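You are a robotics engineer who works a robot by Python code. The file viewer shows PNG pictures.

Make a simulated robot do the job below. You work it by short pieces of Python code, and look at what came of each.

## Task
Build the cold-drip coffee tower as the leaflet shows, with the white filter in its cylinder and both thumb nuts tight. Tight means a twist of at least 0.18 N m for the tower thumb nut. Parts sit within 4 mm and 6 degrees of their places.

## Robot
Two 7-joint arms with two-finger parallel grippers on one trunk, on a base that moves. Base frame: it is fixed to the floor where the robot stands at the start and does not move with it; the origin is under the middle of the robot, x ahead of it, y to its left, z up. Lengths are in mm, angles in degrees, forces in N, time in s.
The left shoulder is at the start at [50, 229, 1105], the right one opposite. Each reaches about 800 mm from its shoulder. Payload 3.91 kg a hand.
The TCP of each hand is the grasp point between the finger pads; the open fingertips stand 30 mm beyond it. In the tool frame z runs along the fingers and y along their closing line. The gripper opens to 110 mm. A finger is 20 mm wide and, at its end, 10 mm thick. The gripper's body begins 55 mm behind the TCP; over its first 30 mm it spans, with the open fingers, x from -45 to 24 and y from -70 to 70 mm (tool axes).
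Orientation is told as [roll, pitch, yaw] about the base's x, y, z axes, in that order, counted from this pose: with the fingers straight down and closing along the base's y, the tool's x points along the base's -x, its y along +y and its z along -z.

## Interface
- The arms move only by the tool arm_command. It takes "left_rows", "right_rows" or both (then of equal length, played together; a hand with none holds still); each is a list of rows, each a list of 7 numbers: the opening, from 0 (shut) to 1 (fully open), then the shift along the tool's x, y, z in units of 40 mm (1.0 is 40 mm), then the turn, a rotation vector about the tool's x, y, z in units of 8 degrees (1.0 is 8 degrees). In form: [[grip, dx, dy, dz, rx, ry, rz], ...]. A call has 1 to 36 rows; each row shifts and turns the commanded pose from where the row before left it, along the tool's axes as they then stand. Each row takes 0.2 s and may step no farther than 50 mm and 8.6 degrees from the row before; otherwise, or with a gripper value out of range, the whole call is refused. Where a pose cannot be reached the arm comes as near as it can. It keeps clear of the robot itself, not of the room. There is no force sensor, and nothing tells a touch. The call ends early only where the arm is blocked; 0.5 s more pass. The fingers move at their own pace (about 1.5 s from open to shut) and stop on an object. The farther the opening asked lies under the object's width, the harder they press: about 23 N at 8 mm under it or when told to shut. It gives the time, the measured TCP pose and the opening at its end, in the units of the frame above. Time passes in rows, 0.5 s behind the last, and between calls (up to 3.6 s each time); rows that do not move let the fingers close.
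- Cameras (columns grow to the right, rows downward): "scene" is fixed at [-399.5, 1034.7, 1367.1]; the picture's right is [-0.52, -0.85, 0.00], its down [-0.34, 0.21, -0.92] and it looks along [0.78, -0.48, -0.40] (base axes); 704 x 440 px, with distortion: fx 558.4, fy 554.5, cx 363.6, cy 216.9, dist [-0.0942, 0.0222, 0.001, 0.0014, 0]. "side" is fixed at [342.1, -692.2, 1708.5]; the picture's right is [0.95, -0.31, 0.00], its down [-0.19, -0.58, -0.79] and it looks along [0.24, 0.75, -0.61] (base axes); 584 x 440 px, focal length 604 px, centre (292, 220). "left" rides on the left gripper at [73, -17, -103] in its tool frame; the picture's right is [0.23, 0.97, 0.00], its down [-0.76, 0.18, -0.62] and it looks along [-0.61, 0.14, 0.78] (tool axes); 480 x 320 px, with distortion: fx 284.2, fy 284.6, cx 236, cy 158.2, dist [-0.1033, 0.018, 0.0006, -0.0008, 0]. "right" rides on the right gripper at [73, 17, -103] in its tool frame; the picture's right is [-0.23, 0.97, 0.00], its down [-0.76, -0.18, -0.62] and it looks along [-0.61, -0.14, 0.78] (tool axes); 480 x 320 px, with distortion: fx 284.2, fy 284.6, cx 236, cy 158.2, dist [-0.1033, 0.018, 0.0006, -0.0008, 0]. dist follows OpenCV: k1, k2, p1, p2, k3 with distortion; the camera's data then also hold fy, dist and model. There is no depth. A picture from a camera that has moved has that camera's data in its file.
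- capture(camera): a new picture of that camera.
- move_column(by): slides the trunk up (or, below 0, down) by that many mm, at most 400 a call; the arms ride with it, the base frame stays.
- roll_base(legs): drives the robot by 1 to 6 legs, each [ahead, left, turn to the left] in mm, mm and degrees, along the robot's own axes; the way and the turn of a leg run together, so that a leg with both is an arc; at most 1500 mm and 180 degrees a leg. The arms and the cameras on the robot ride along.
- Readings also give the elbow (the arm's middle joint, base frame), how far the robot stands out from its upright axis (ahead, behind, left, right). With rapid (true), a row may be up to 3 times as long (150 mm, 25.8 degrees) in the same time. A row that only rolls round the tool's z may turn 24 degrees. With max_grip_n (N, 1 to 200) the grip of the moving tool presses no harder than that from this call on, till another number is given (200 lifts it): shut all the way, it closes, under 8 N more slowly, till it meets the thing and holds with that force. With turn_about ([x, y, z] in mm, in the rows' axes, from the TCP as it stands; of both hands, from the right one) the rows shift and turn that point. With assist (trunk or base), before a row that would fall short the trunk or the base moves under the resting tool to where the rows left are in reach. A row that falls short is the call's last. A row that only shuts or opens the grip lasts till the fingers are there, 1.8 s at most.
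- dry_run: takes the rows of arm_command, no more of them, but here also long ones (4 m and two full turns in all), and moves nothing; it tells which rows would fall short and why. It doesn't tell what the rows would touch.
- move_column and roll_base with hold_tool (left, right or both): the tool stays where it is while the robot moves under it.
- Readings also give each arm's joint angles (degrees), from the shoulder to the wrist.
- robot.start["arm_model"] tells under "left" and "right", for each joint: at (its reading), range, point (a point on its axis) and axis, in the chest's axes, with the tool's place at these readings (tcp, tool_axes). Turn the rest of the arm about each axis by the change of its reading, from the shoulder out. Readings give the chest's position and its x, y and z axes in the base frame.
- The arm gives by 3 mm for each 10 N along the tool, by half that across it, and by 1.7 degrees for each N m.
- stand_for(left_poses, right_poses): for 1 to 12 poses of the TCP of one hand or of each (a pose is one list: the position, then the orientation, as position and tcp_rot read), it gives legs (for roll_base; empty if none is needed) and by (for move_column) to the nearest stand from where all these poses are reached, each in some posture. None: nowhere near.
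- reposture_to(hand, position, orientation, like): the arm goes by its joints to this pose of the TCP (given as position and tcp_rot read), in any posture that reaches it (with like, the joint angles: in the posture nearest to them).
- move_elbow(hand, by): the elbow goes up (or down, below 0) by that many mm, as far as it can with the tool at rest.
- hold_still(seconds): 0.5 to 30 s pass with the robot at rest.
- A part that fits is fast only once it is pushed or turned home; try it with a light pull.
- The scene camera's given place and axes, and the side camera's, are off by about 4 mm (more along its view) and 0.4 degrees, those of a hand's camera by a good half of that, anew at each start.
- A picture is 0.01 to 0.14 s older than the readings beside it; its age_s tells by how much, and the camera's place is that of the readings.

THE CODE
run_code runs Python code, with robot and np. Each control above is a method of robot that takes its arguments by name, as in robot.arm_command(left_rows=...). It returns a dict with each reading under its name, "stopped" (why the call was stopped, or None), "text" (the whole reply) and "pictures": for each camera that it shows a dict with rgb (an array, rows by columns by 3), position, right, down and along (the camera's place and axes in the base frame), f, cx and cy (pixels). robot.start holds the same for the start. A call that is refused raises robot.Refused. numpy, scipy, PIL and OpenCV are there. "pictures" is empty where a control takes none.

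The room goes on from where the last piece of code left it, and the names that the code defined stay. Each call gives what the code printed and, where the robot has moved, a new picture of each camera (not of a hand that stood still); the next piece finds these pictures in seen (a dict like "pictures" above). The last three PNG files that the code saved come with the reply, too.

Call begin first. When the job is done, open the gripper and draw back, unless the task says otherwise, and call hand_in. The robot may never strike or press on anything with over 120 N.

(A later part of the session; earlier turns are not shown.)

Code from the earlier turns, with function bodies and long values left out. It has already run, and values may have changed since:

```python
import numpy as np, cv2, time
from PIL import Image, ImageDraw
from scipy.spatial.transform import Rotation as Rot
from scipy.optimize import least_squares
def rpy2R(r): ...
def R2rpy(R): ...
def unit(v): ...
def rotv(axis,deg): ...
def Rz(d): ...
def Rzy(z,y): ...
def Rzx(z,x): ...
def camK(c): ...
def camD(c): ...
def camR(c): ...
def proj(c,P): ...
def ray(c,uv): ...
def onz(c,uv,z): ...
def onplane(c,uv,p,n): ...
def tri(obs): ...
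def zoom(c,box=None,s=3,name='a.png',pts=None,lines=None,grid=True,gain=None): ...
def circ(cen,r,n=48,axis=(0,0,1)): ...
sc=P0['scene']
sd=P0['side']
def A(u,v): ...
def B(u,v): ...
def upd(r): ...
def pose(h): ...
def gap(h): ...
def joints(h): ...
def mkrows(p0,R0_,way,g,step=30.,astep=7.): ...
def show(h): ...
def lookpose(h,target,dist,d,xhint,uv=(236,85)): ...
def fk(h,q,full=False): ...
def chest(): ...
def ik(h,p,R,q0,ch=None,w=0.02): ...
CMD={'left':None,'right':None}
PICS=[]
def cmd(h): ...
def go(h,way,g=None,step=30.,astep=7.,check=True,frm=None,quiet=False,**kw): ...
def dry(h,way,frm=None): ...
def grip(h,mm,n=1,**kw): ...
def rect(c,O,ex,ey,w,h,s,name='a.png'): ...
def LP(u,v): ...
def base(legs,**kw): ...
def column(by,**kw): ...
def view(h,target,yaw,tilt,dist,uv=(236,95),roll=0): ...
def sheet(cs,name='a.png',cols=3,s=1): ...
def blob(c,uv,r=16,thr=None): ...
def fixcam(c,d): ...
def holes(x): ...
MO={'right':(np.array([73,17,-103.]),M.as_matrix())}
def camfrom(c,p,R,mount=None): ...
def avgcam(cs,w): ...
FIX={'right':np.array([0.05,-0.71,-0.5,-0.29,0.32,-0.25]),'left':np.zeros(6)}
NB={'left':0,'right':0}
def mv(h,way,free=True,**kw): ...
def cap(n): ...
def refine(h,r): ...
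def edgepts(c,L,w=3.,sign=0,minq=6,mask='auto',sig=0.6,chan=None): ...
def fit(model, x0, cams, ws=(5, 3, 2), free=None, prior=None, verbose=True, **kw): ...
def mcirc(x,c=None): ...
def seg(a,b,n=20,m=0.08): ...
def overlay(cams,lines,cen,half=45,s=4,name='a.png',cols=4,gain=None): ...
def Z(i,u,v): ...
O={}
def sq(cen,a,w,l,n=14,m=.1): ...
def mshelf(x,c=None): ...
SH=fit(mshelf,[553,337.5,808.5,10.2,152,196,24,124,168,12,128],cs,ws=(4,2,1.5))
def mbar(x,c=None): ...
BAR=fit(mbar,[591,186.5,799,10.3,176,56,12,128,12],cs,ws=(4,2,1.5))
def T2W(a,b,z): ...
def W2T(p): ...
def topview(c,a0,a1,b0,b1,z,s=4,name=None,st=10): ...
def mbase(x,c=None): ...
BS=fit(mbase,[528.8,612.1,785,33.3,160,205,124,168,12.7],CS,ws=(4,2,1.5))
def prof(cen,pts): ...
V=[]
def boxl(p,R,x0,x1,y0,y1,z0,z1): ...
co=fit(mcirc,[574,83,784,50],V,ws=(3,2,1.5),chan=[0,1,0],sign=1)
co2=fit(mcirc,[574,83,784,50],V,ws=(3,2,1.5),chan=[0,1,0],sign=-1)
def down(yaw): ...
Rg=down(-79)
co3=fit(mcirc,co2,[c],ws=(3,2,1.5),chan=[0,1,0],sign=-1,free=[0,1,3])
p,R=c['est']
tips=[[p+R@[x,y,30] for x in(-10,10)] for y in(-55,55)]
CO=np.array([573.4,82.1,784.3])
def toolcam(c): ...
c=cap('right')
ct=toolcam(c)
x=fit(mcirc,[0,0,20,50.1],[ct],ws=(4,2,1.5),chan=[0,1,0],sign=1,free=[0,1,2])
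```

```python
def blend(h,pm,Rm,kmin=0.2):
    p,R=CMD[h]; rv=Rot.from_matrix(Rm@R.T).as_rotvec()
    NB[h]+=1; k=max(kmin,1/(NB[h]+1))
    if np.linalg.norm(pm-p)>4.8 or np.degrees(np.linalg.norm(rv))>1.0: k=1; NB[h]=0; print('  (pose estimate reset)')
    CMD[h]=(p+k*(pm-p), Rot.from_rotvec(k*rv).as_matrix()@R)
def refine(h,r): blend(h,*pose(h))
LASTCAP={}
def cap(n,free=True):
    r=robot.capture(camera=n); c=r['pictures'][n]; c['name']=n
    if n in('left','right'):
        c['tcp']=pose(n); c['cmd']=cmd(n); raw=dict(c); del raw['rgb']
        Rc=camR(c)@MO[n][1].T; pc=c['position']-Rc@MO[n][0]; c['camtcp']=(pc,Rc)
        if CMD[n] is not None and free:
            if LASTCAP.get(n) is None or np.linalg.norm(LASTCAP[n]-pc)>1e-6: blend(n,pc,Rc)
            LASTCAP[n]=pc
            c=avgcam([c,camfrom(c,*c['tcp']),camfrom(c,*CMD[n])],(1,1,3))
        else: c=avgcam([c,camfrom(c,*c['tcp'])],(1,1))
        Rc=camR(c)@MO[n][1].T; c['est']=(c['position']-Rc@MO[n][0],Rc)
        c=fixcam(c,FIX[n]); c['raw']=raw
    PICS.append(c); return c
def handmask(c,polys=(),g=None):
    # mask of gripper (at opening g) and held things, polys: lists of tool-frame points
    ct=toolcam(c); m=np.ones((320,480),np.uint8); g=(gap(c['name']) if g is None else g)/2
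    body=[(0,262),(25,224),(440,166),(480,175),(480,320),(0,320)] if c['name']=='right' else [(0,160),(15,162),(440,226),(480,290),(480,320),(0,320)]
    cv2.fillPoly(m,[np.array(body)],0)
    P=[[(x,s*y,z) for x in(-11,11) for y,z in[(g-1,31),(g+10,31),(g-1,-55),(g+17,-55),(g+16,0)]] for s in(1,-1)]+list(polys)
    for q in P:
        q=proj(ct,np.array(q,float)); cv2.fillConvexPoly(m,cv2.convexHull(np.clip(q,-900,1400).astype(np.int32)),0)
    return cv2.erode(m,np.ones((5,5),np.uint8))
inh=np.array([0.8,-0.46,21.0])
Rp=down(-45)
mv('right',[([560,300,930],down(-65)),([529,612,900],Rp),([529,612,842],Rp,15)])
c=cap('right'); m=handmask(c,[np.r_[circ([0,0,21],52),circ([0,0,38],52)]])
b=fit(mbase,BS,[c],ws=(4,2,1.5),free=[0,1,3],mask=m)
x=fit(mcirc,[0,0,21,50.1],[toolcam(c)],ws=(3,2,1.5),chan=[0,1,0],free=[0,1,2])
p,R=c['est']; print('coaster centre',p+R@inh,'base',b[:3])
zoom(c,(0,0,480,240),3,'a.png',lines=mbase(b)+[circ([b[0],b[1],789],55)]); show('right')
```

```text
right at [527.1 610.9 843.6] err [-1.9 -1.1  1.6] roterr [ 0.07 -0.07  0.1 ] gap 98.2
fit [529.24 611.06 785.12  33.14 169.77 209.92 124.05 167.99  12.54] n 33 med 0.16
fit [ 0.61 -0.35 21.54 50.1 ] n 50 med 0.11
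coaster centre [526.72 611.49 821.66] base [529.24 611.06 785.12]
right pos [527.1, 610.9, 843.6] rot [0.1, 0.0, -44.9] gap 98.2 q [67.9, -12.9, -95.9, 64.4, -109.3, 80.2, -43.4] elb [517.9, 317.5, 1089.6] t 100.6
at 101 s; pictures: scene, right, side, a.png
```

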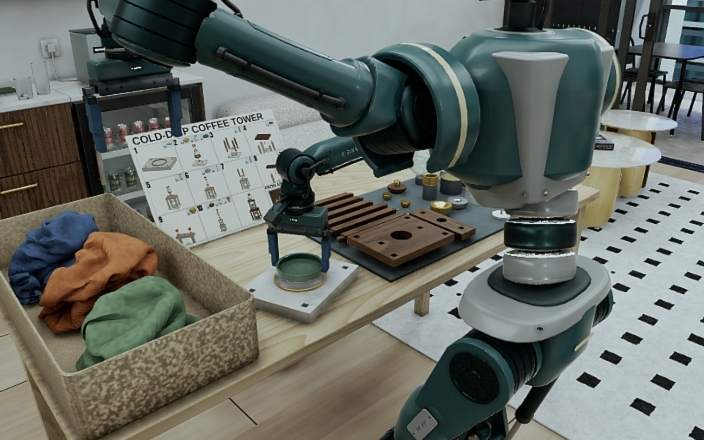

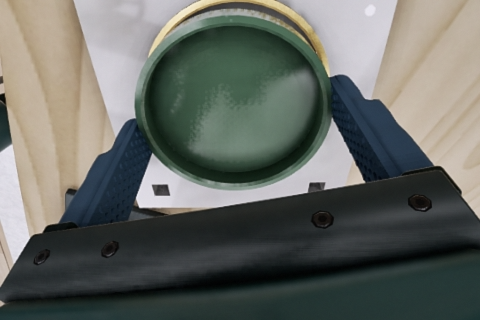

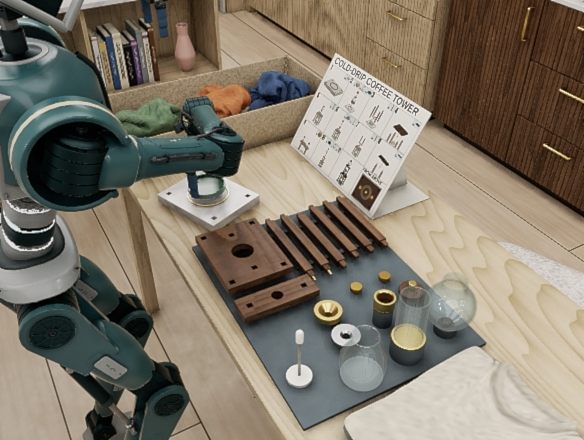

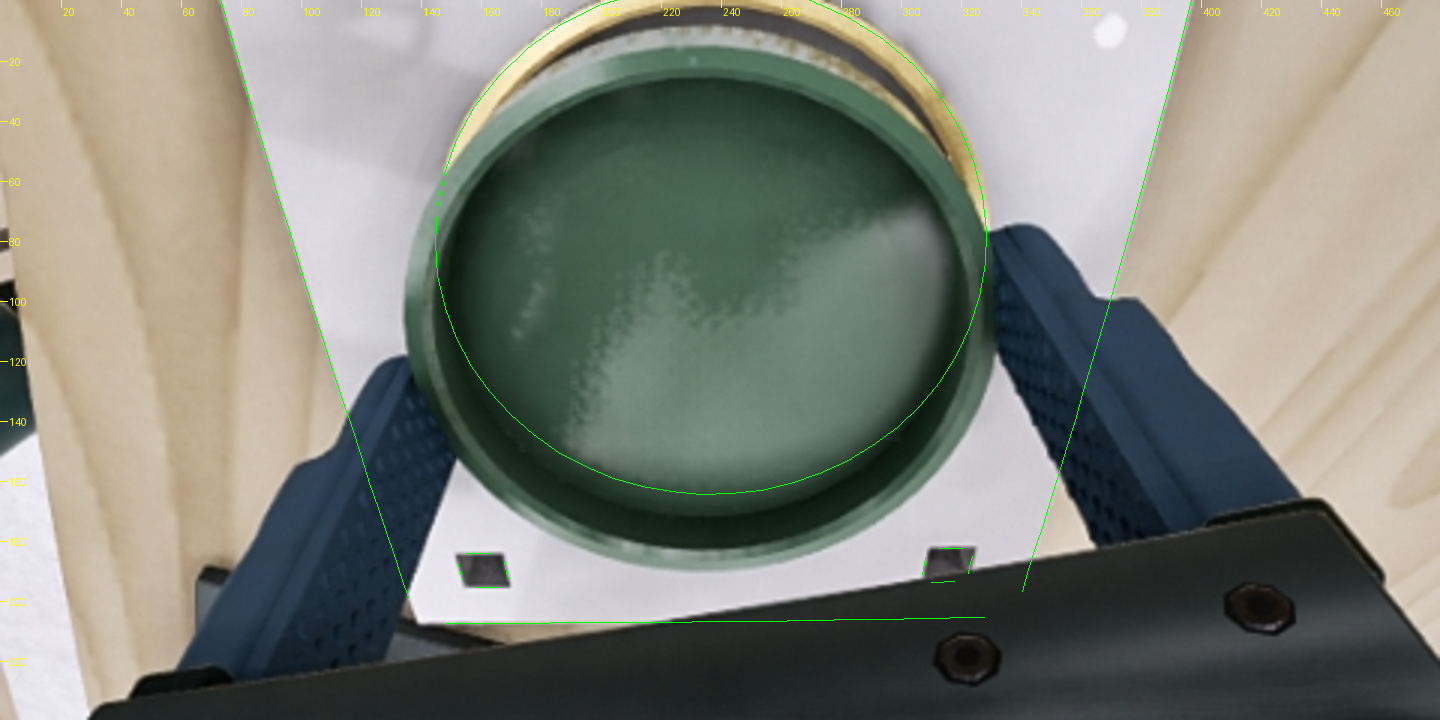

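```python
def rel(h,d,step=10,free=False,rot=None,**kw):
    p,R=cmd(h); return mv(h,[(p+np.array(d,float),R if rot is None else rot@R,step)],free=free,**kw)
rel('right',[2.4,-0.2,-10],5,free=True)
c=cap('right'); b=fit(mbase,BS,[c],ws=(4,2,1.5),free=[0,1,3],mask=m); p,R=c['est']; cc=p+R@inh; print(cc,b[:3]-cc)
d=b[:3]-cc
rel('right',[d[0]*.7,d[1]*.7,-3],3); rel('right',[0,0,802.3-cc[2]+3],2)
c=cap('right',False); b=fit(mbase,BS,[c],ws=(4,2,1.5),free=[0,1,2,3],mask=m); p,R=c['est']; print(p+R@inh)
x=fit(mcirc,[0,0,21,50.1],[toolcam(c)],ws=(3,2,1.5),chan=[0,1,0],free=[0,1,2])
```

```text
right at [529.2 611.3 832.6] err [-1.2   0.05  0.13] roterr [ 0.1  -0.12  0.05] gap 98.2
fit [528.78 611.23 785.12  33.24 169.77 209.92 124.05 167.99  12.54] n 29 med 0.12
[528.82 611.68 811.66] [ -0.04  -0.45 -26.54]
right at [529.6 611.4 830.6] err [-0.36  0.37  1.02] roterr [ 0.07 -0.09  0.04] gap 98.2
right at [529.6 611.8 824.6] err [-0.36  0.77  1.37] roterr [ 0.07 -0.09  0.04] gap 98.2
fit [528.28 611.28 785.48  33.15 169.77 209.92 124.05 167.99  12.54] n 21 med 0.06
[528.18 611.05 803.05]
fit [ 0.96 -0.16 21.24 50.1 ] n 53 med 0.29
at 104 s; pictures: scene, right, side
```

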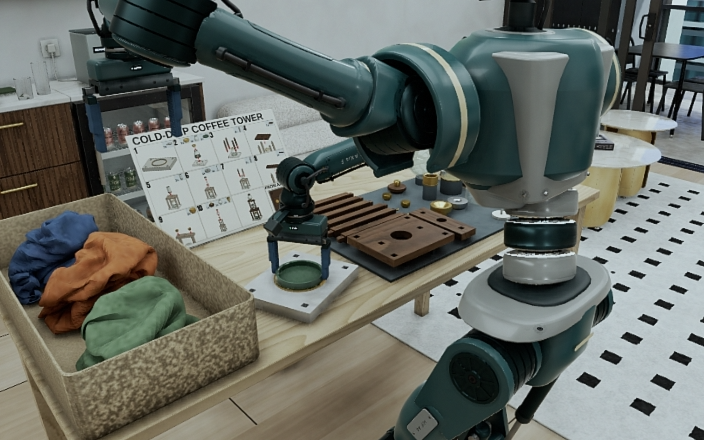

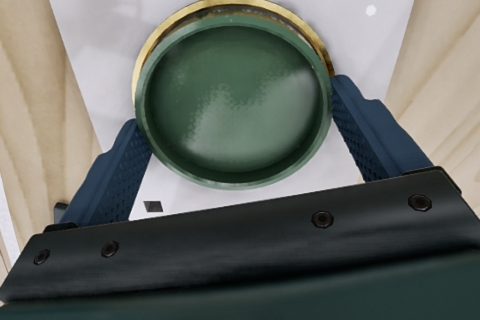

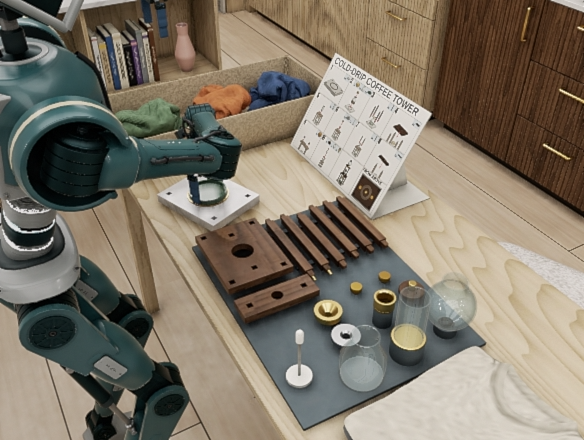

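```python
rel('right',[0,0,-1.5],2)
grip('right',110)
rel('right',[0,0,70],20,free=True)
V=[cap('right')]
for yaw,tilt,dist in [(20,50,260),(75,45,260)]:
    mv('right',[view('right',[529,612,795],yaw,tilt,dist)]); V.append(cap('right'))
b=fit(mbase,BS,V,ws=(4,2,1.5),free=[0,1,2,3])
x=fit(mcirc,[529,612,802,50.1],V,ws=(2,1.5),chan=[0,1,0],free=[0,1,2])
x2=fit(mcirc,[529,612,802,46],V,ws=(2,1.5),chan=[0,1,0],free=[0,1,2],sign=1)
overlay(V,mcirc(x)+mcirc(x2),[529,612,795],85,3.4,'a.png')
```

```text
right at [527.7 610.8 822.9] err [-2.26 -0.23  1.17] roterr [0.07 0.05 0.04] gap 98.2
right gap 110.0 pos [530.0, 610.1, 822.0] 
right at [527.9 609.2 892.3] err [-2.06 -1.83  0.57] roterr [0.07 0.05 0.04] gap 110.0
right at [446.3 576.2 897. ] err [-0.49  0.23 -0.46] roterr [0.07 0.29 0.17] gap 110.0
right at [513.4 534.  905.6] err [-0.36  1.05  0.73] roterr [ 0.43 -0.13  0.19] gap 110.0
fit [529.25 611.05 785.77  33.43 169.77 209.92 124.05 167.99  12.54] n 311 med 0.42
fit [528.28 611.77 801.88  50.1 ] n 142 med 0.32
fit [528.71 612.09 800.28  46.  ] n 150 med 0.58
at 110 s; pictures: scene, right, side, a.png
```

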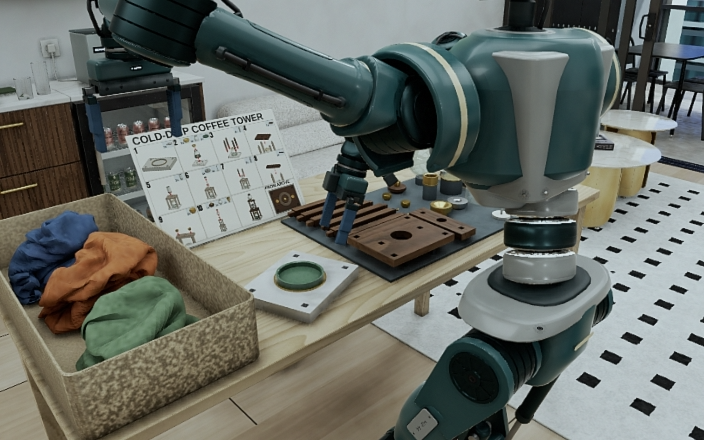

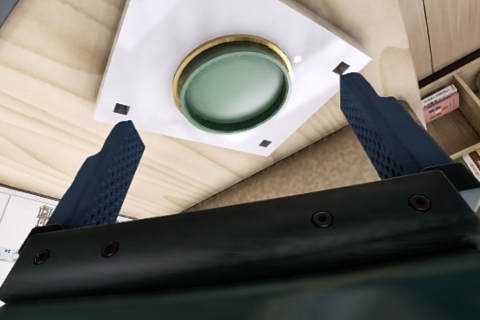

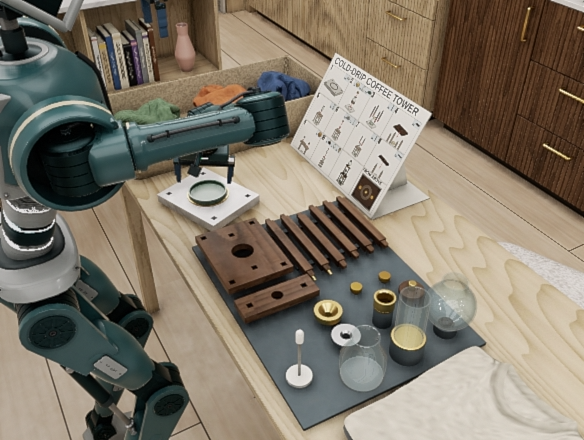

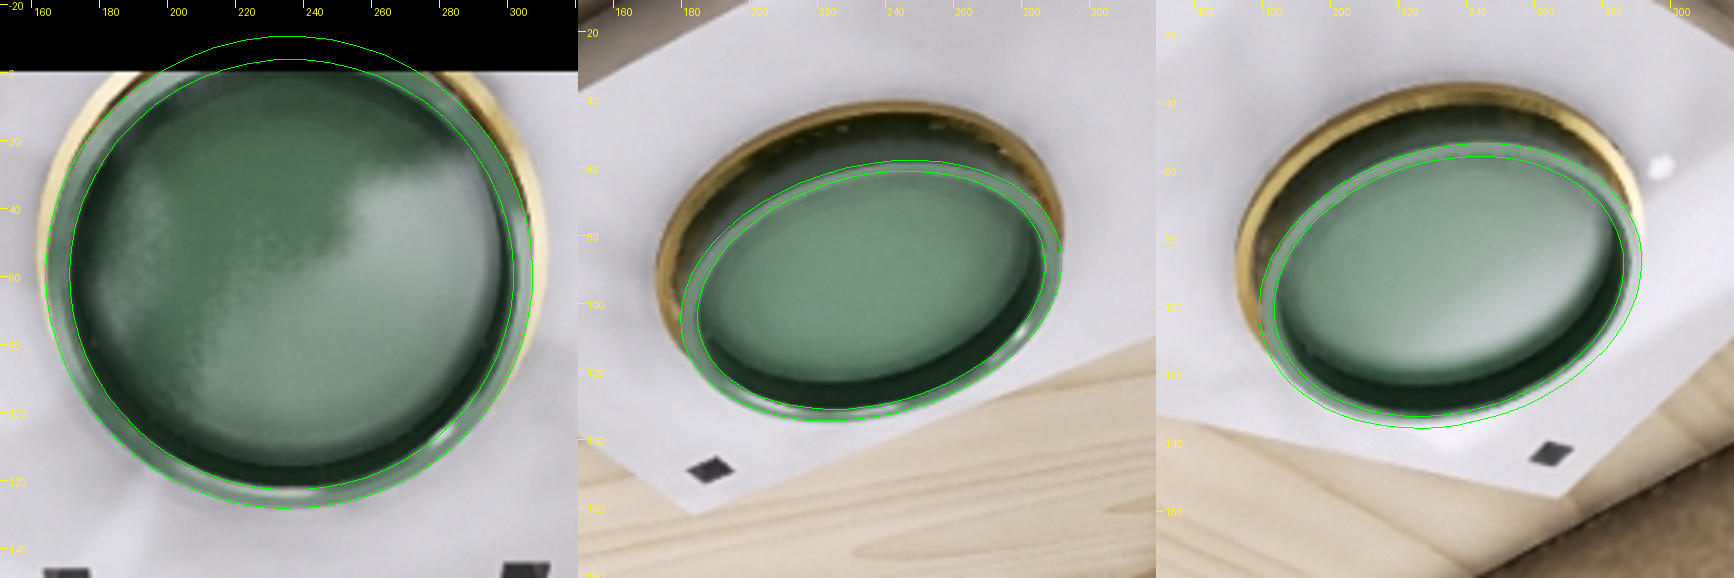

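```python
mv('right',[([560,450,1000],down(20)),([640,100,1040],down(0))])
V=[]
for t,yaw,tilt,dist in [((690,-39,860),-20,15,260),((690,-39,840),-70,45,290),((690,-39,860),30,20,260)]:
    p,R=view('right',t,yaw,tilt,dist); print(p)
    try:
        mv('right',[(p,R)]); V.append(cap('right'))
    except RuntimeError as e: print(yaw,tilt,str(e)[:250])
show('right')
x=fit(mcirc,O['carafe'],V,ws=(3,2,1.5),minq=3)
overlay(V,mcirc(x),[690,-39,830],100,2.9,'a.png')
```

```text
right at [ 637.2  102.  1041.6] err [-2.8  2.   1.6] roterr [-0.1  0.1  0. ] gap 110.0
[674.31 -39.4  995.3 ]
right at [672.6 -39.2 997. ] err [-1.71  0.2   1.7 ] roterr [-0.29 -0.16 -0.06] gap 110.0
[649.89  54.43 971.09]
right at [650.   54.4 969.9] err [ 0.11 -0.03 -1.19] roterr [-0.11 -0.42  0.13] gap 110.0
[670.06 -57.14 993.52]
30 20 DRY right hand would fall short: row 13, 14, 15 (row 13: joint 7 at its end (1 is at the shoulder); short by 8.0 mm and 7.0 degrees; another posture of the arm reaches the last pose; with assist the robot looks for a place from which the rows are in 
right pos [650.0, 54.4, 969.9] rot [6.6, -19.7, -70.0] gap 110.0 q [113.0, 77.3, -126.1, 116.9, -112.3, 80.4, -56.9] elb [406.7, -98.7, 1225.7] t 119.6
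fit [687.94 -37.91 881.44  26.45] n 100 med 0.27
at 120 s; pictures: scene, right, side, a.png
```

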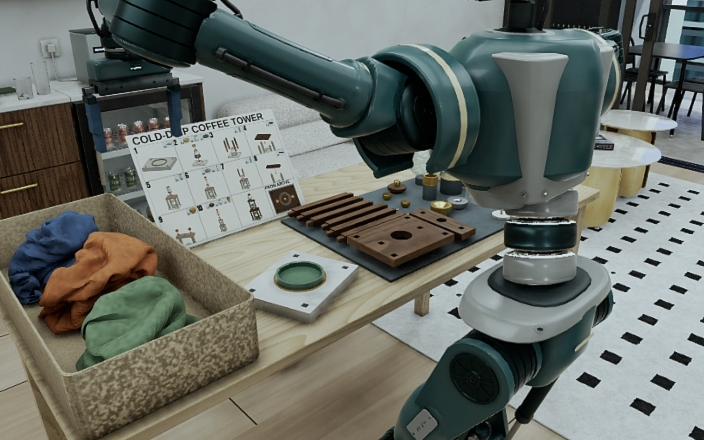

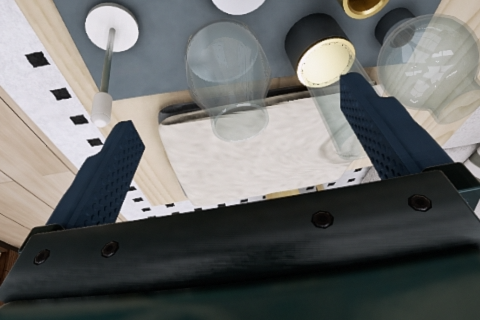

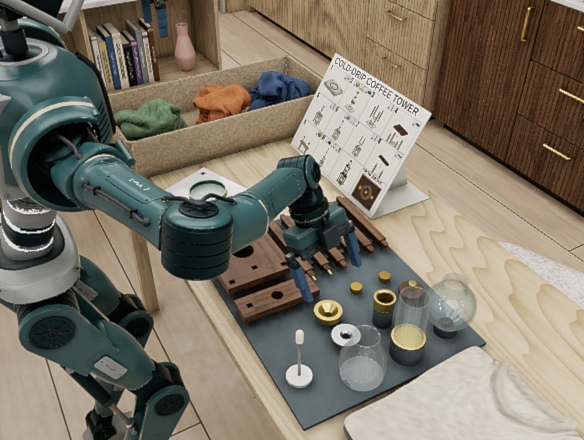

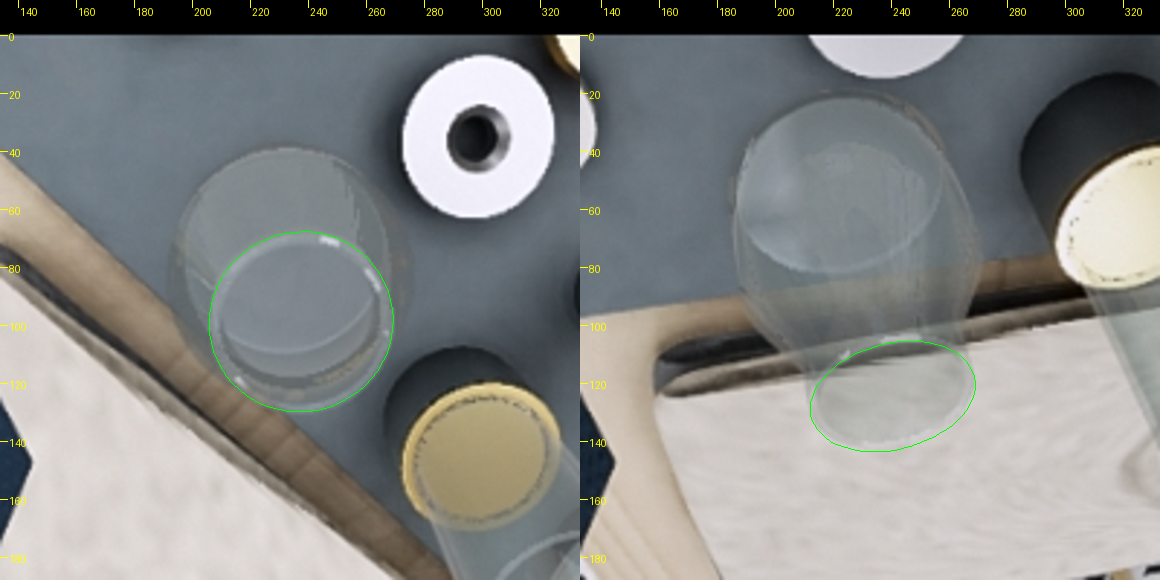

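```python
def fitcam(c,lines,ws=(5,3,2,1.5),d0=np.zeros(6),mask=None):
    d=np.array(d0,float)
    for w in ws:
        cc=fixcam(c,d); E=[(L,edgepts(cc,L,w,mask=mask)) for L in lines]; c['_g']=cc['_g']; c['_gs']=cc['_gs']
        P=np.array([L[i] for L,e in E for i,_,_ in e]); Q=np.array([q for L,e in E for _,q,_ in e]); N=np.array([n for L,e in E for _,_,n in e])
        r=least_squares(lambda d:np.r_[((proj(fixcam(c,d),P)-Q)*N).sum(1),d[:3]/5,d[3:]/.5],d,loss='cauchy',f_scale=.5); d=r.x
    print('cam',d,len(P),np.median(abs(r.fun)).round(2)); return d
LM=mbase(BS)+mshelf(SH)+mbar(BAR)+[circ(O[n][:3],O[n][3]) for n in('funnel','cap','valve','fdisc','nutA','nutB')]
sdn=cap('side')
def guess(c,pairs):
    return least_squares(lambda d:np.r_[np.concatenate([proj(fixcam(c,d),P)-np.array(uv) for P,uv in pairs]),d[:3]/5,d[3:]/.5],np.zeros(6)).x
g=guess(sc,[(O['funnel'][:3],A(1285,459)),(O['cap'][:3],A(1350,442)),(holes([528.9,612,785.1,33.26,124,168])[1],A(900,709)),(holes([528.9,612,785.1,33.26,124,168])[2],A(738,860))])
FIX['scene']=fitcam(sc,LM,ws=(2,1.5,1.2),d0=g)
g=guess(sd,[(O['funnel'][:3],B(660,945)),(O['cap'][:3],B(720,1030)),(holes([528.9,612,785.1,33.26,124,168])[2],B(101,537))])
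FIX['side']=fitcam(sdn,LM,ws=(2,1.5,1.2),d0=g)
scf=fixcam(sc,FIX['scene']); sdf=fixcam(sdn,FIX['side'])
def sideview(c,cen,z0,z1,hw,s=5,name=None,st=10,enh=False):
    d=np.array([cen[0],cen[1],0])-c['position']*[1,1,0]; d=unit(d); ex=np.cross(d,[0,0,1])
    o=rect(c,np.array([cen[0],cen[1],z1])-ex*hw,ex,[0,0,-1],2*hw,z1-z0,s,None)
    if enh: o=np.clip((o.astype(float)-o.mean())*2+128,0,255).astype(np.uint8)
    im=Image.fromarray(o); dr=ImageDraw.Draw(im)
    for z in range(int(z0//st+1)*st,int(z1),st): y=(z1-z)*s; dr.line([0,y,6,y],fill=(255,0,0)); dr.text((8,y-5),str(z),fill=(255,0,0)); dr.line([hw*s-2,y,hw*s+2,y],fill=(255,0,0))
    for b in range(-int(hw//st)*st,int(hw),st): x=(hw+b)*s; dr.line([x,0,x,6],fill=(255,0,0)); dr.text((x-6,7),str(b),fill=(255,0,0))
    if name: im.save(name)
    return im
sheet([sideview(scf,c_,745,945,60,4.5,enh=True) for c_ in [(689.5,-38),(795,-15.3),(897,11)]],'a.png',3)
sheet([zoom(scf,(230,170,540,330),5,None,lines=LM)],'b.png',1)
```

```text
cam [ 2.12 -2.27 -1.79 -0.09  0.29 -0.22] 757 0.25
cam [ 12.31 -14.21  -1.78  -0.68  -0.58   0.36] 628 0.3
at 120 s; pictures: a.png, b.png
```

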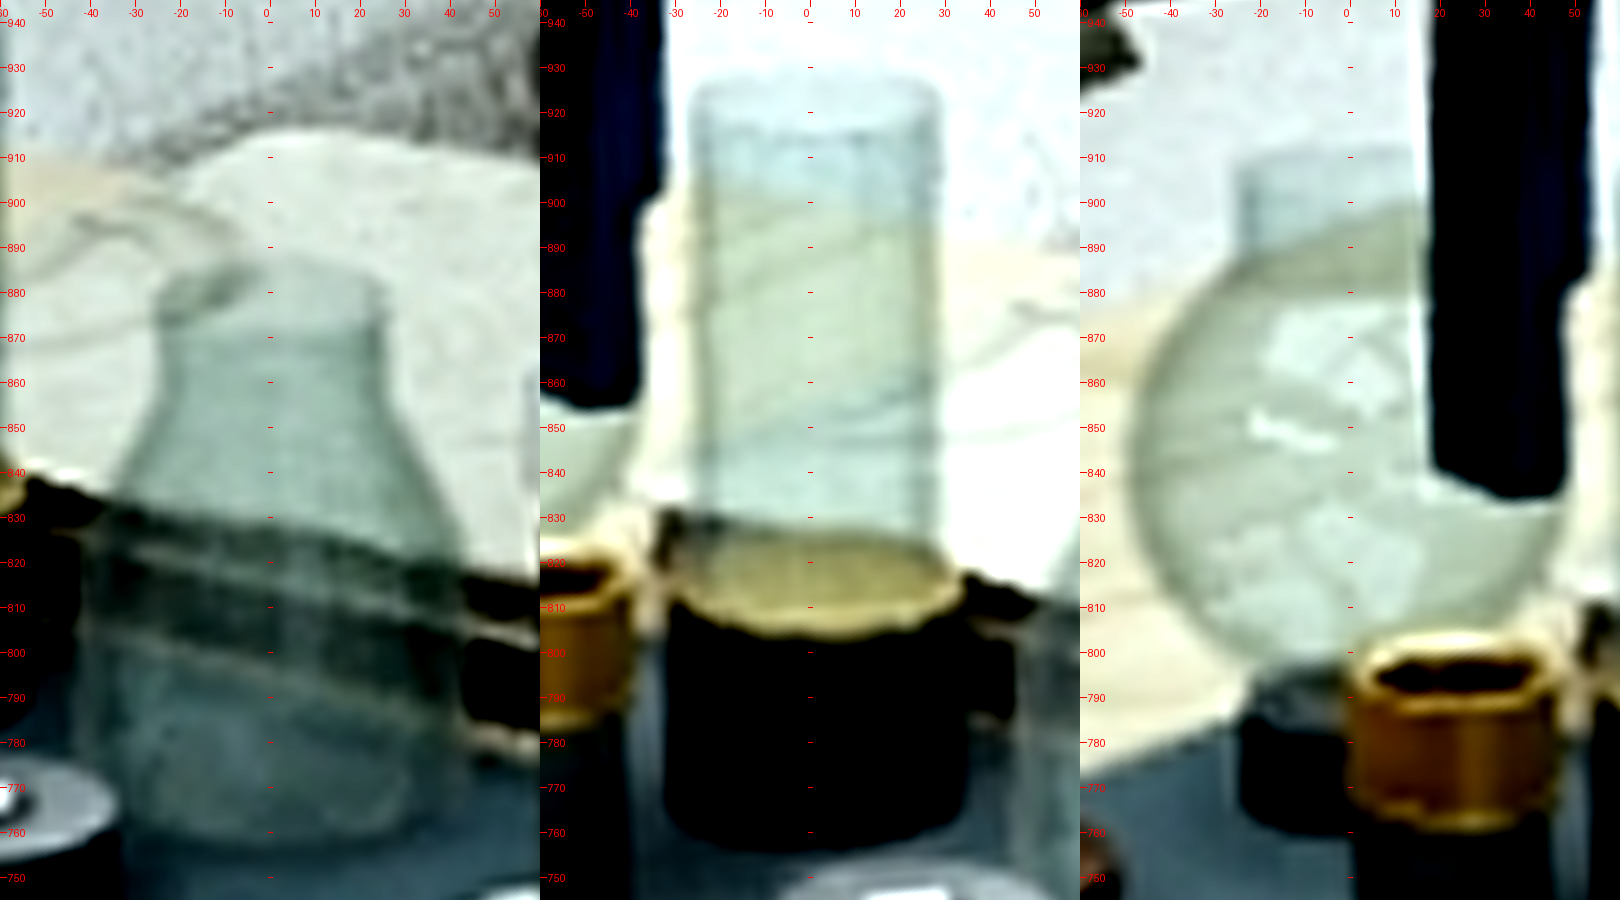

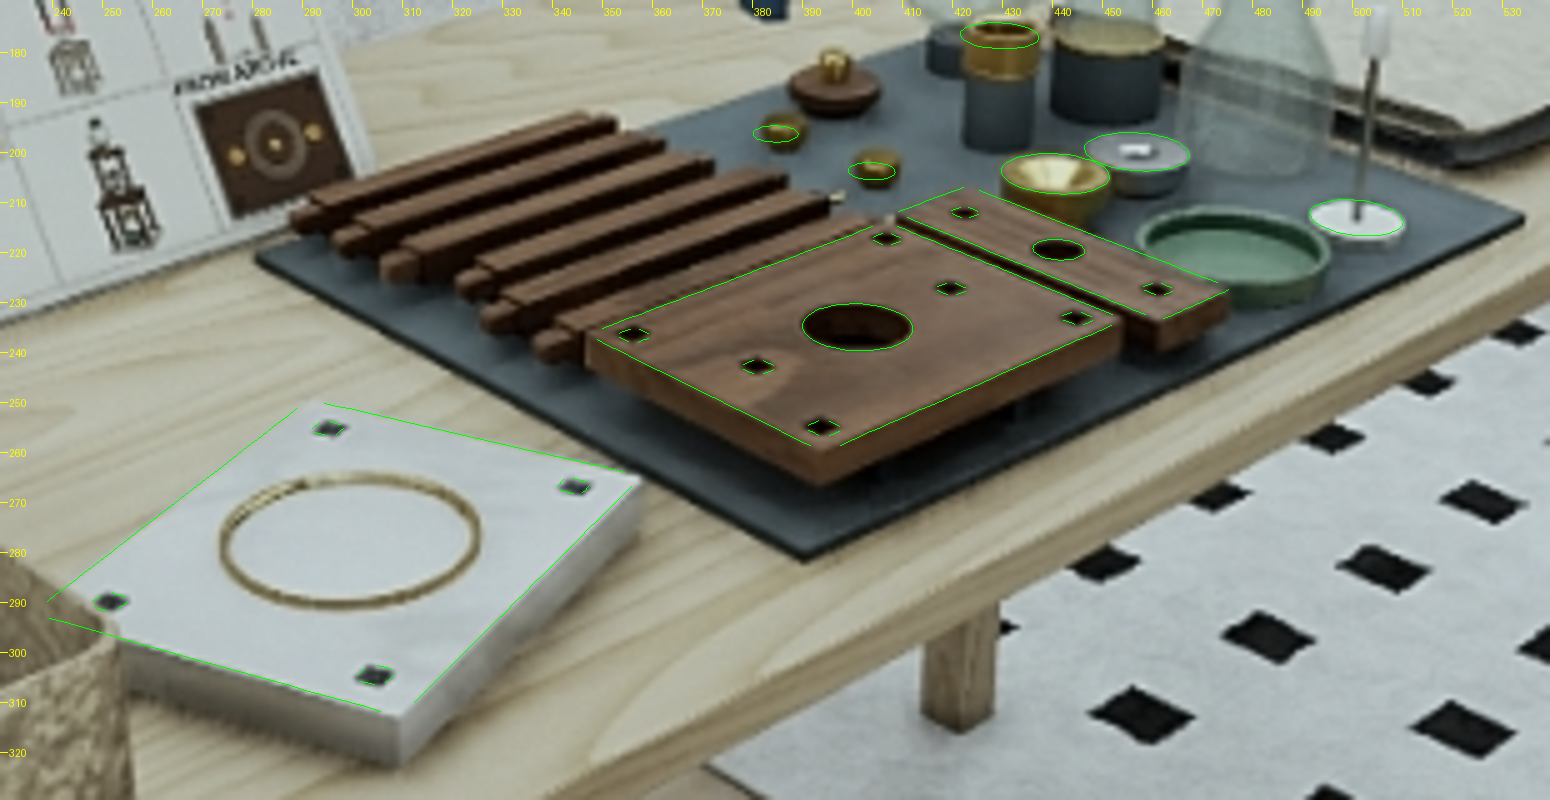

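```python
Rg=down(-60)
grip('right',80)
mv('right',[([689,-38,990],Rg),([689,-38,930],Rg,15)])
c=cap('right'); m=handmask(c)
x=fit(mcirc,[689,-38,879.5,26.6],[c],ws=(4,2,1.5),minq=3,free=[0,1],mask=m)
x2=fit(mcirc,[689,-38,879.5,26.6],[c]+V,ws=(2,1.5),minq=3)
zoom(c,(120,0,360,200),5,'a.png',lines=mcirc(x))
```

```text
right gap 81.0 pos [650.0, 54.3, 969.9] 
right at [689.  -37.9 931.2] err [0.  0.1 1.2] roterr [ 0.14 -0.04  0.1 ] gap 80.1
fit [688.4  -38.25 879.5   26.6 ] n 51 med 0.29
fit [688.32 -38.11 880.13  26.68] n 158 med 0.31
at 123 s; pictures: scene, right, side, a.png
```

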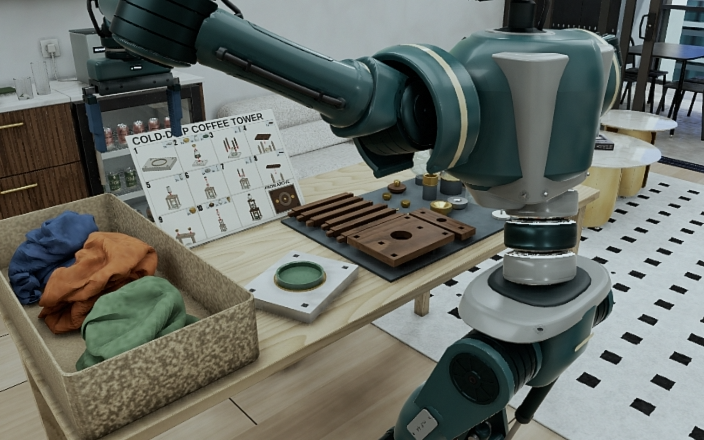

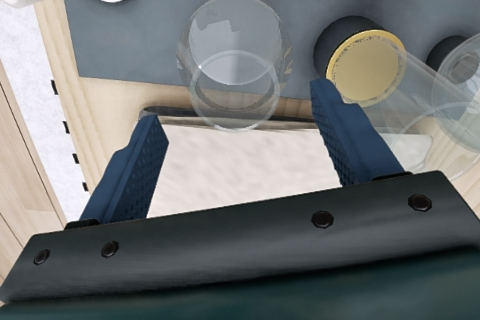

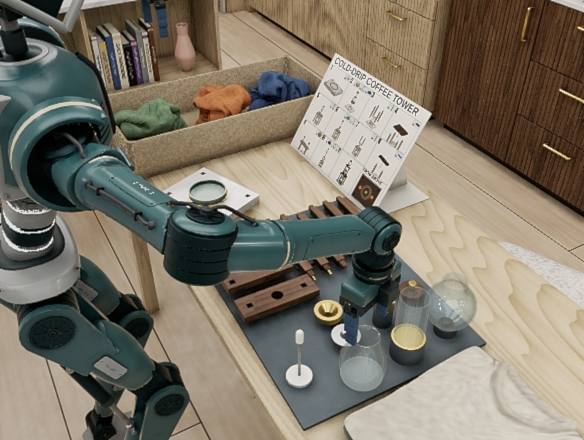

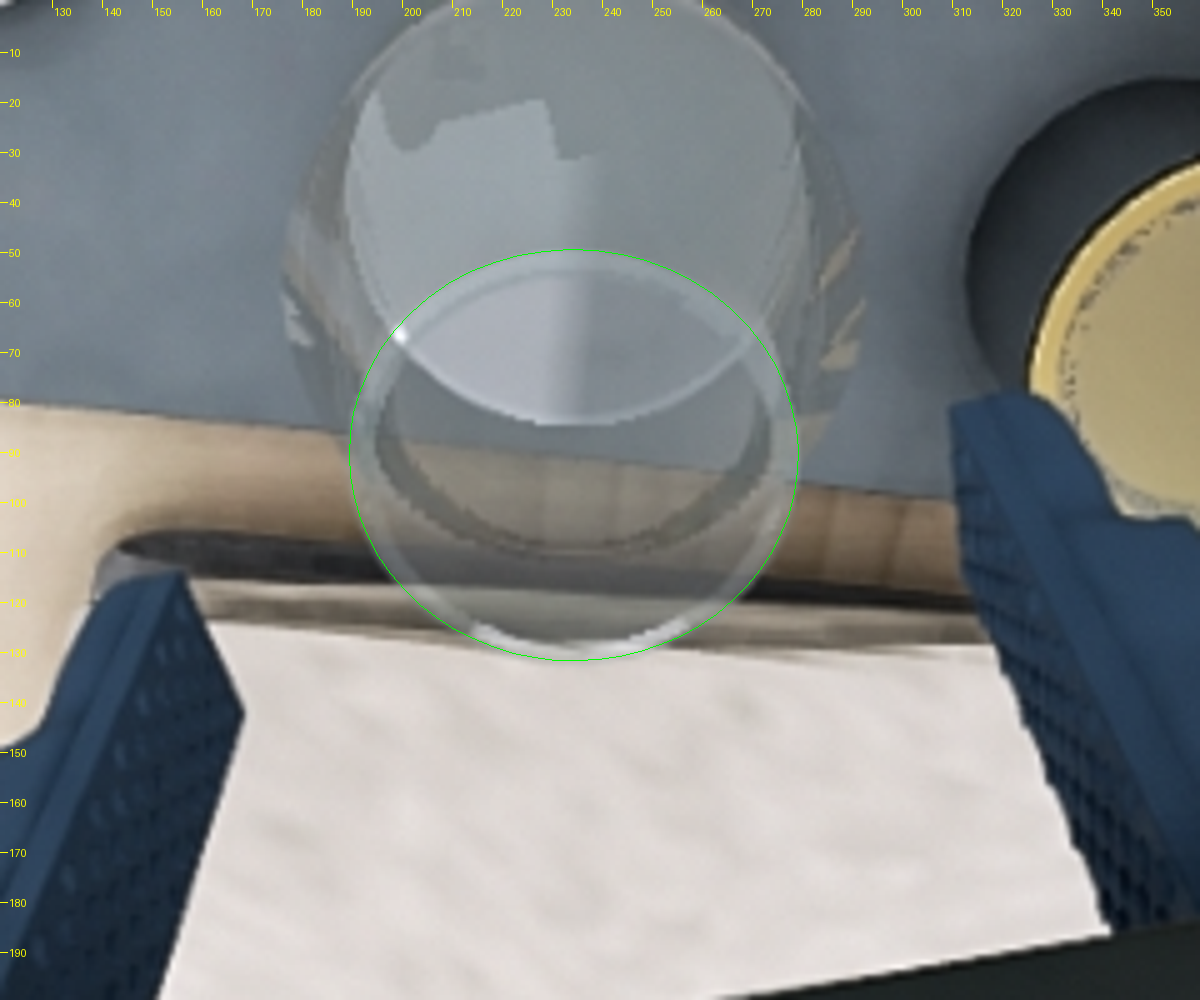

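```python
mv('right',[([688.5,-38.2,892],Rg,10)])
grip('right',38,max_grip_n=14); grip('right',38,n=2)
pg=cmd('right'); print(pg[0])
mv('right',[([688.5,-38.2,915],Rg,8),([688.5,-38.2,985],Rg,20)])
c=cap('right'); ct=toolcam(c)
x=fit(mcirc,[0,0,12.5,26.6],[ct],ws=(4,2,1.5),minq=3,free=[0,1,2],mask=handmask(c))
zoom(ct,(120,0,360,200),5,'a.png',lines=mcirc(x)+[circ(x[:3]+[0,0,107],41),circ(x[:3]+[0,0,60],43)])
```

```text
right at [688.7 -39.  892.7] err [ 0.2 -0.8  0.7] roterr [ 0.14 -0.04  0.1 ] gap 80.1
right gap 53.3 pos [688.9, -38.9, 892.8] 
right gap 53.3 pos [688.9, -38.9, 892.8] 
[688.54 -38.36 892.14]
right at [687.5 -37.3 985.5] err [-1.   0.9  0.5] roterr [ 0.14 -0.04  0.1 ] gap 53.3
fit [ 0.37 -0.16 11.72 26.6 ] n 40 med 0.11
at 127 s; pictures: scene, right, side, a.png
```

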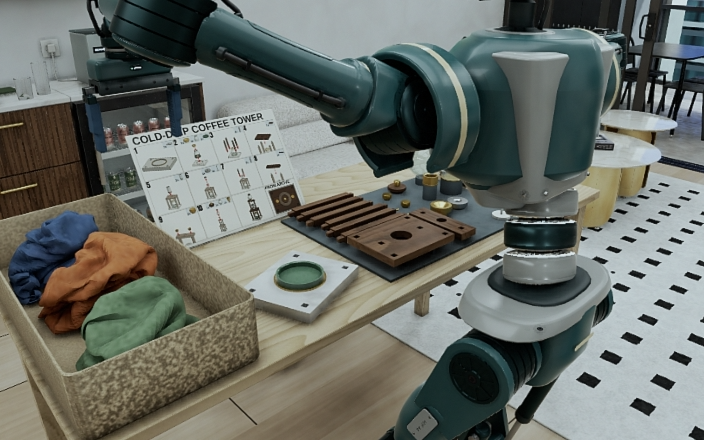

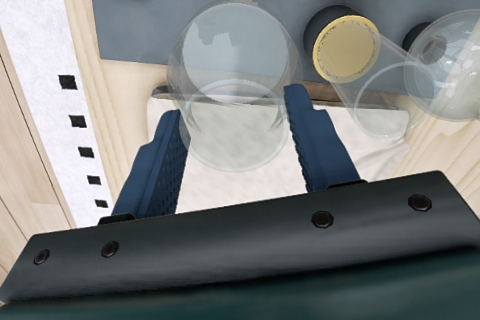

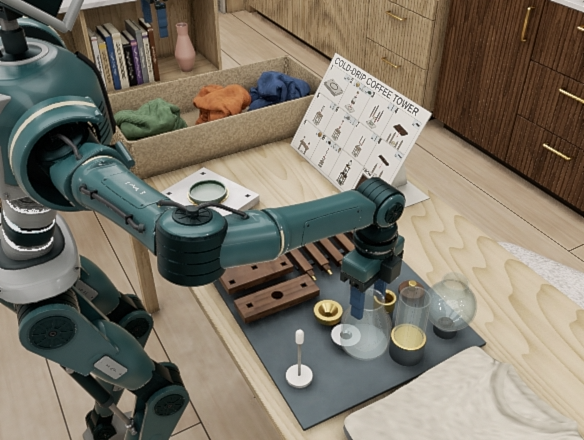

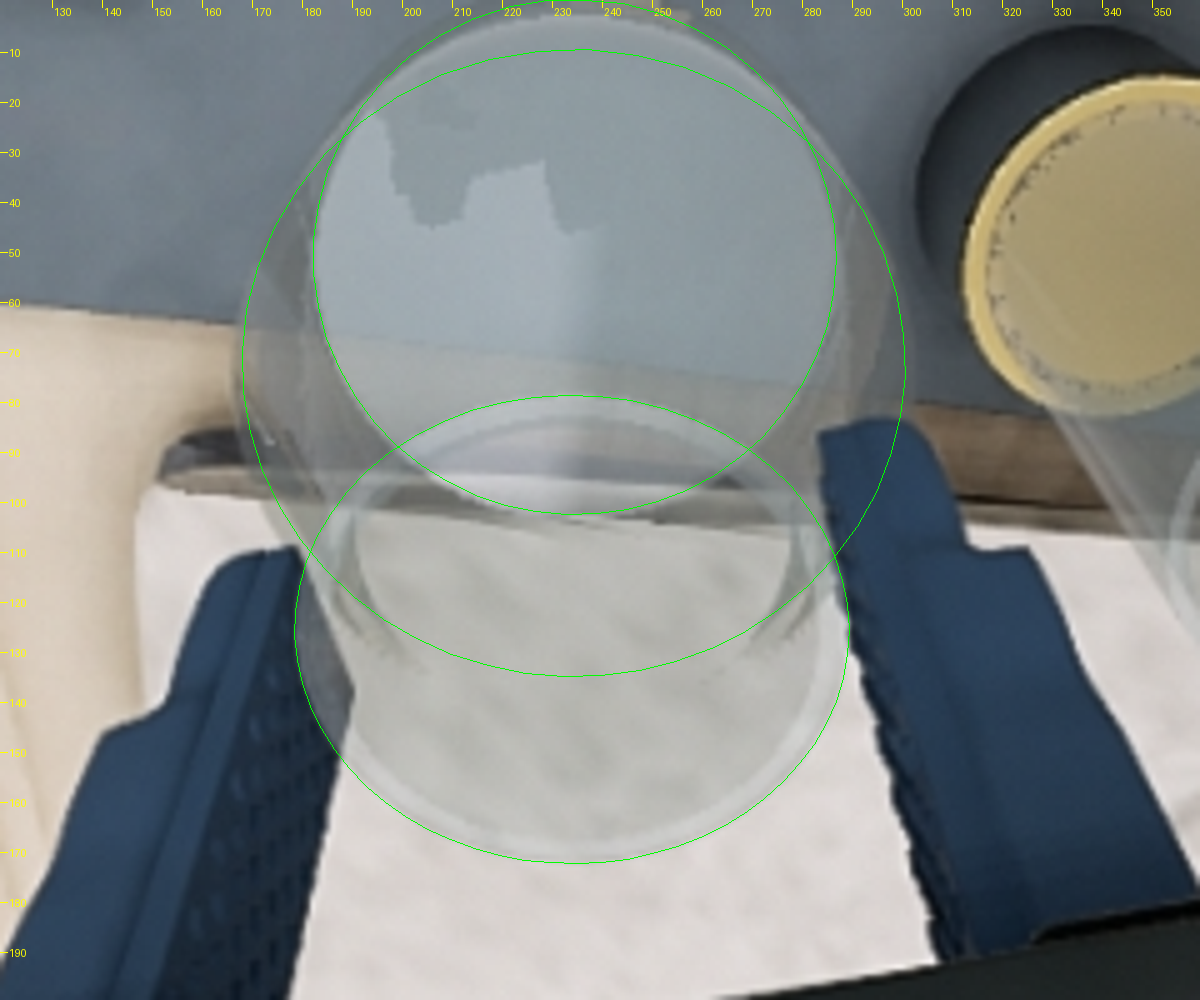

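```python
Rp=down(-45)
mv('right',[([685,60,1010],Rg),([600,400,1010],down(-50)),([528.9,611.8,990],Rp),([528.9,611.8,940],Rp,12)],step=25)
c=cap('right'); ct=toolcam(c); hm=handmask(c)
x=fit(mcirc,[0.37,-.16,11.7,26.6],[ct],ws=(2,1.5),minq=3,free=[0,1,2],mask=hm)
b=fit(mbase,BS,[c],ws=(4,2,1.5),free=[0,1,3],mask=hm)
k=fit(mcirc,[528.9,611.8,801.5,50.1],[c],ws=(3,2,1.5),free=[0,1],mask=hm)
p,R=c['est']; bot=p+R@(x[:3]+[0,0,112]); print('bottom',bot)
zoom(c,(60,0,420,220),3.5,'a.png',lines=mbase(b)+mcirc(k)+[circ(p+R@(x[:3]+[0,0,107]),41),circ(p+R@x[:3],26.6)])
```

```text
right at [530.7 613.2 938.6] err [ 1.8  1.4 -1.4] roterr [-0.07 -0.07 -0.1 ] gap 53.3
fit [ 0.25 -0.14 11.93 26.6 ] n 39 med 0.17
fit [527.58 610.96 785.12  33.29 169.77 209.92 124.05 167.99  12.54] n 39 med 0.19
fit [526.6  611.71 801.5   50.1 ] n 39 med 0.18
bottom [529.62 612.35 814.94]
at 135 s; pictures: scene, right, side, a.png
```

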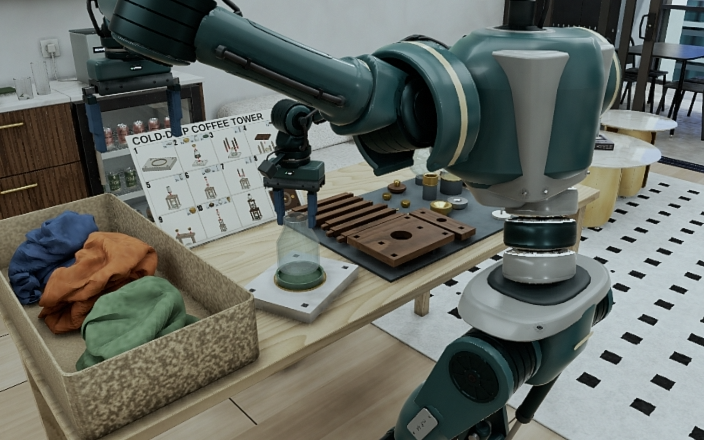

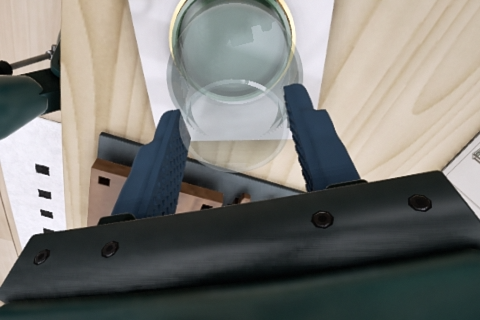

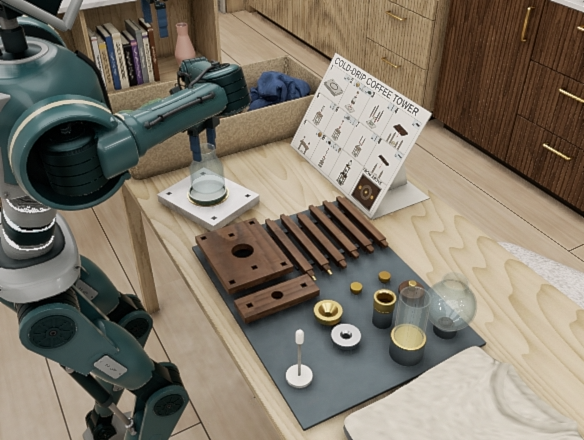

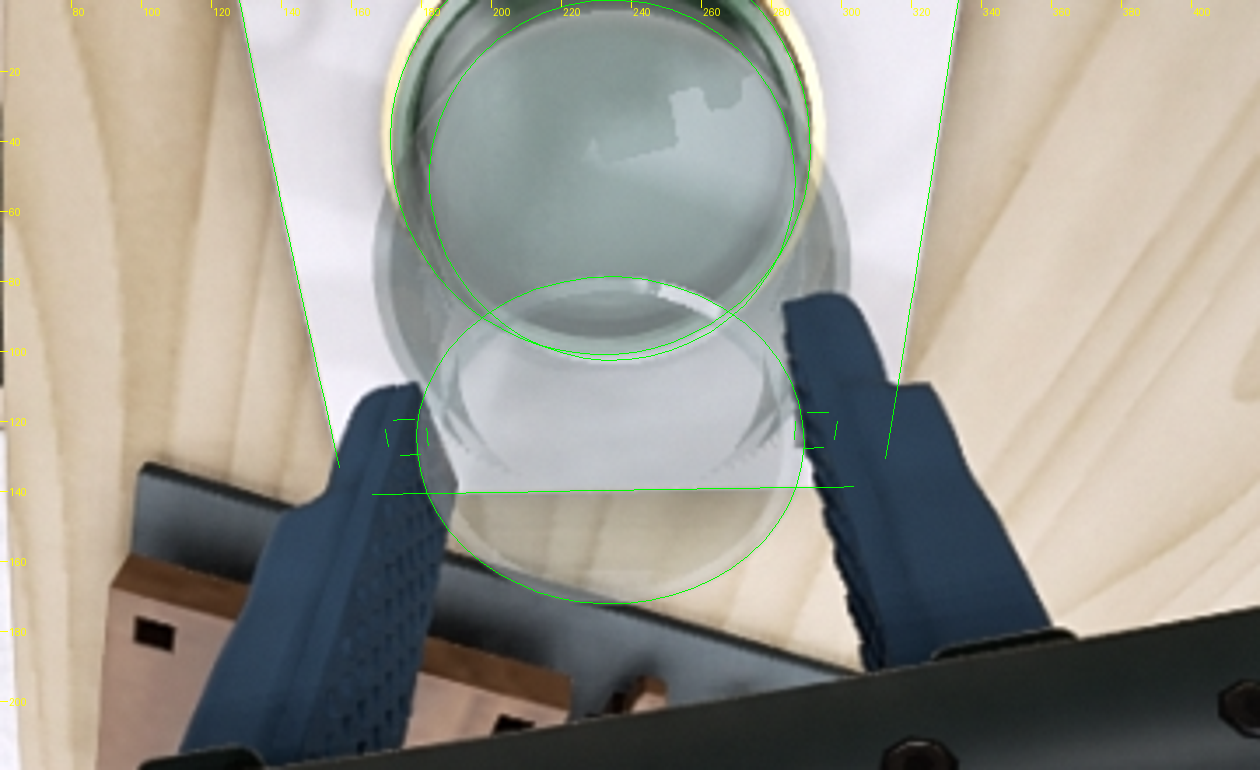

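```python
rel('right',[-2.5,-0.9,-8],5)
rel('right',[0,0,-12],3)
def feat(c,m):
    b=fit(mbase,BS,[c],ws=(4,2,1.5),free=[0,1,2,3],mask=m,verbose=False); p,R=c['est']; return p-b[:3]
for dz in (0,-2,-2,-1.5):
    if dz: rel('right',[0,0,dz],2,quiet=True)
    c=cap('right',False)
    x=fit(mcirc,[0.37,-.16,11.7,26.6],[toolcam(c)],ws=(2,1.5),minq=3,free=[0,1,2],mask=hm,verbose=False)
    print(cmd('right')[0],pose('right')[0],'rel',feat(c,hm),'inhand',x[:3])
```

```text
right at [528.7 611.7 930.5] err [ 1.76  0.49 -0.83] roterr [-0.2  -0.05 -0.03] gap 53.3
right at [530.5 611.5 918.1] err [ 3.56  0.29 -1.23] roterr [-0.12  0.02 -0.03] gap 53.3
[526.94 611.21 919.33] [530.5 611.5 918.1] rel [  1.2    0.08 132.45] inhand [ 0.48 -0.22 11.43]
[526.94 611.21 917.33] [529.3 612.1 914.7] rel [  1.22   0.16 130.91] inhand [ 0.53 -0.16 11.37]
[526.94 611.21 915.33] [529.1 611.1 913.8] rel [  0.5   -0.39 128.93] inhand [ 0.43 -0.21 11.57]
[526.94 611.21 913.83] [529.2 611.1 913.5] rel [  0.79  -0.37 128.15] inhand [ 0.4  -0.19 11.59]
at 138 s; pictures: scene, right, side
```

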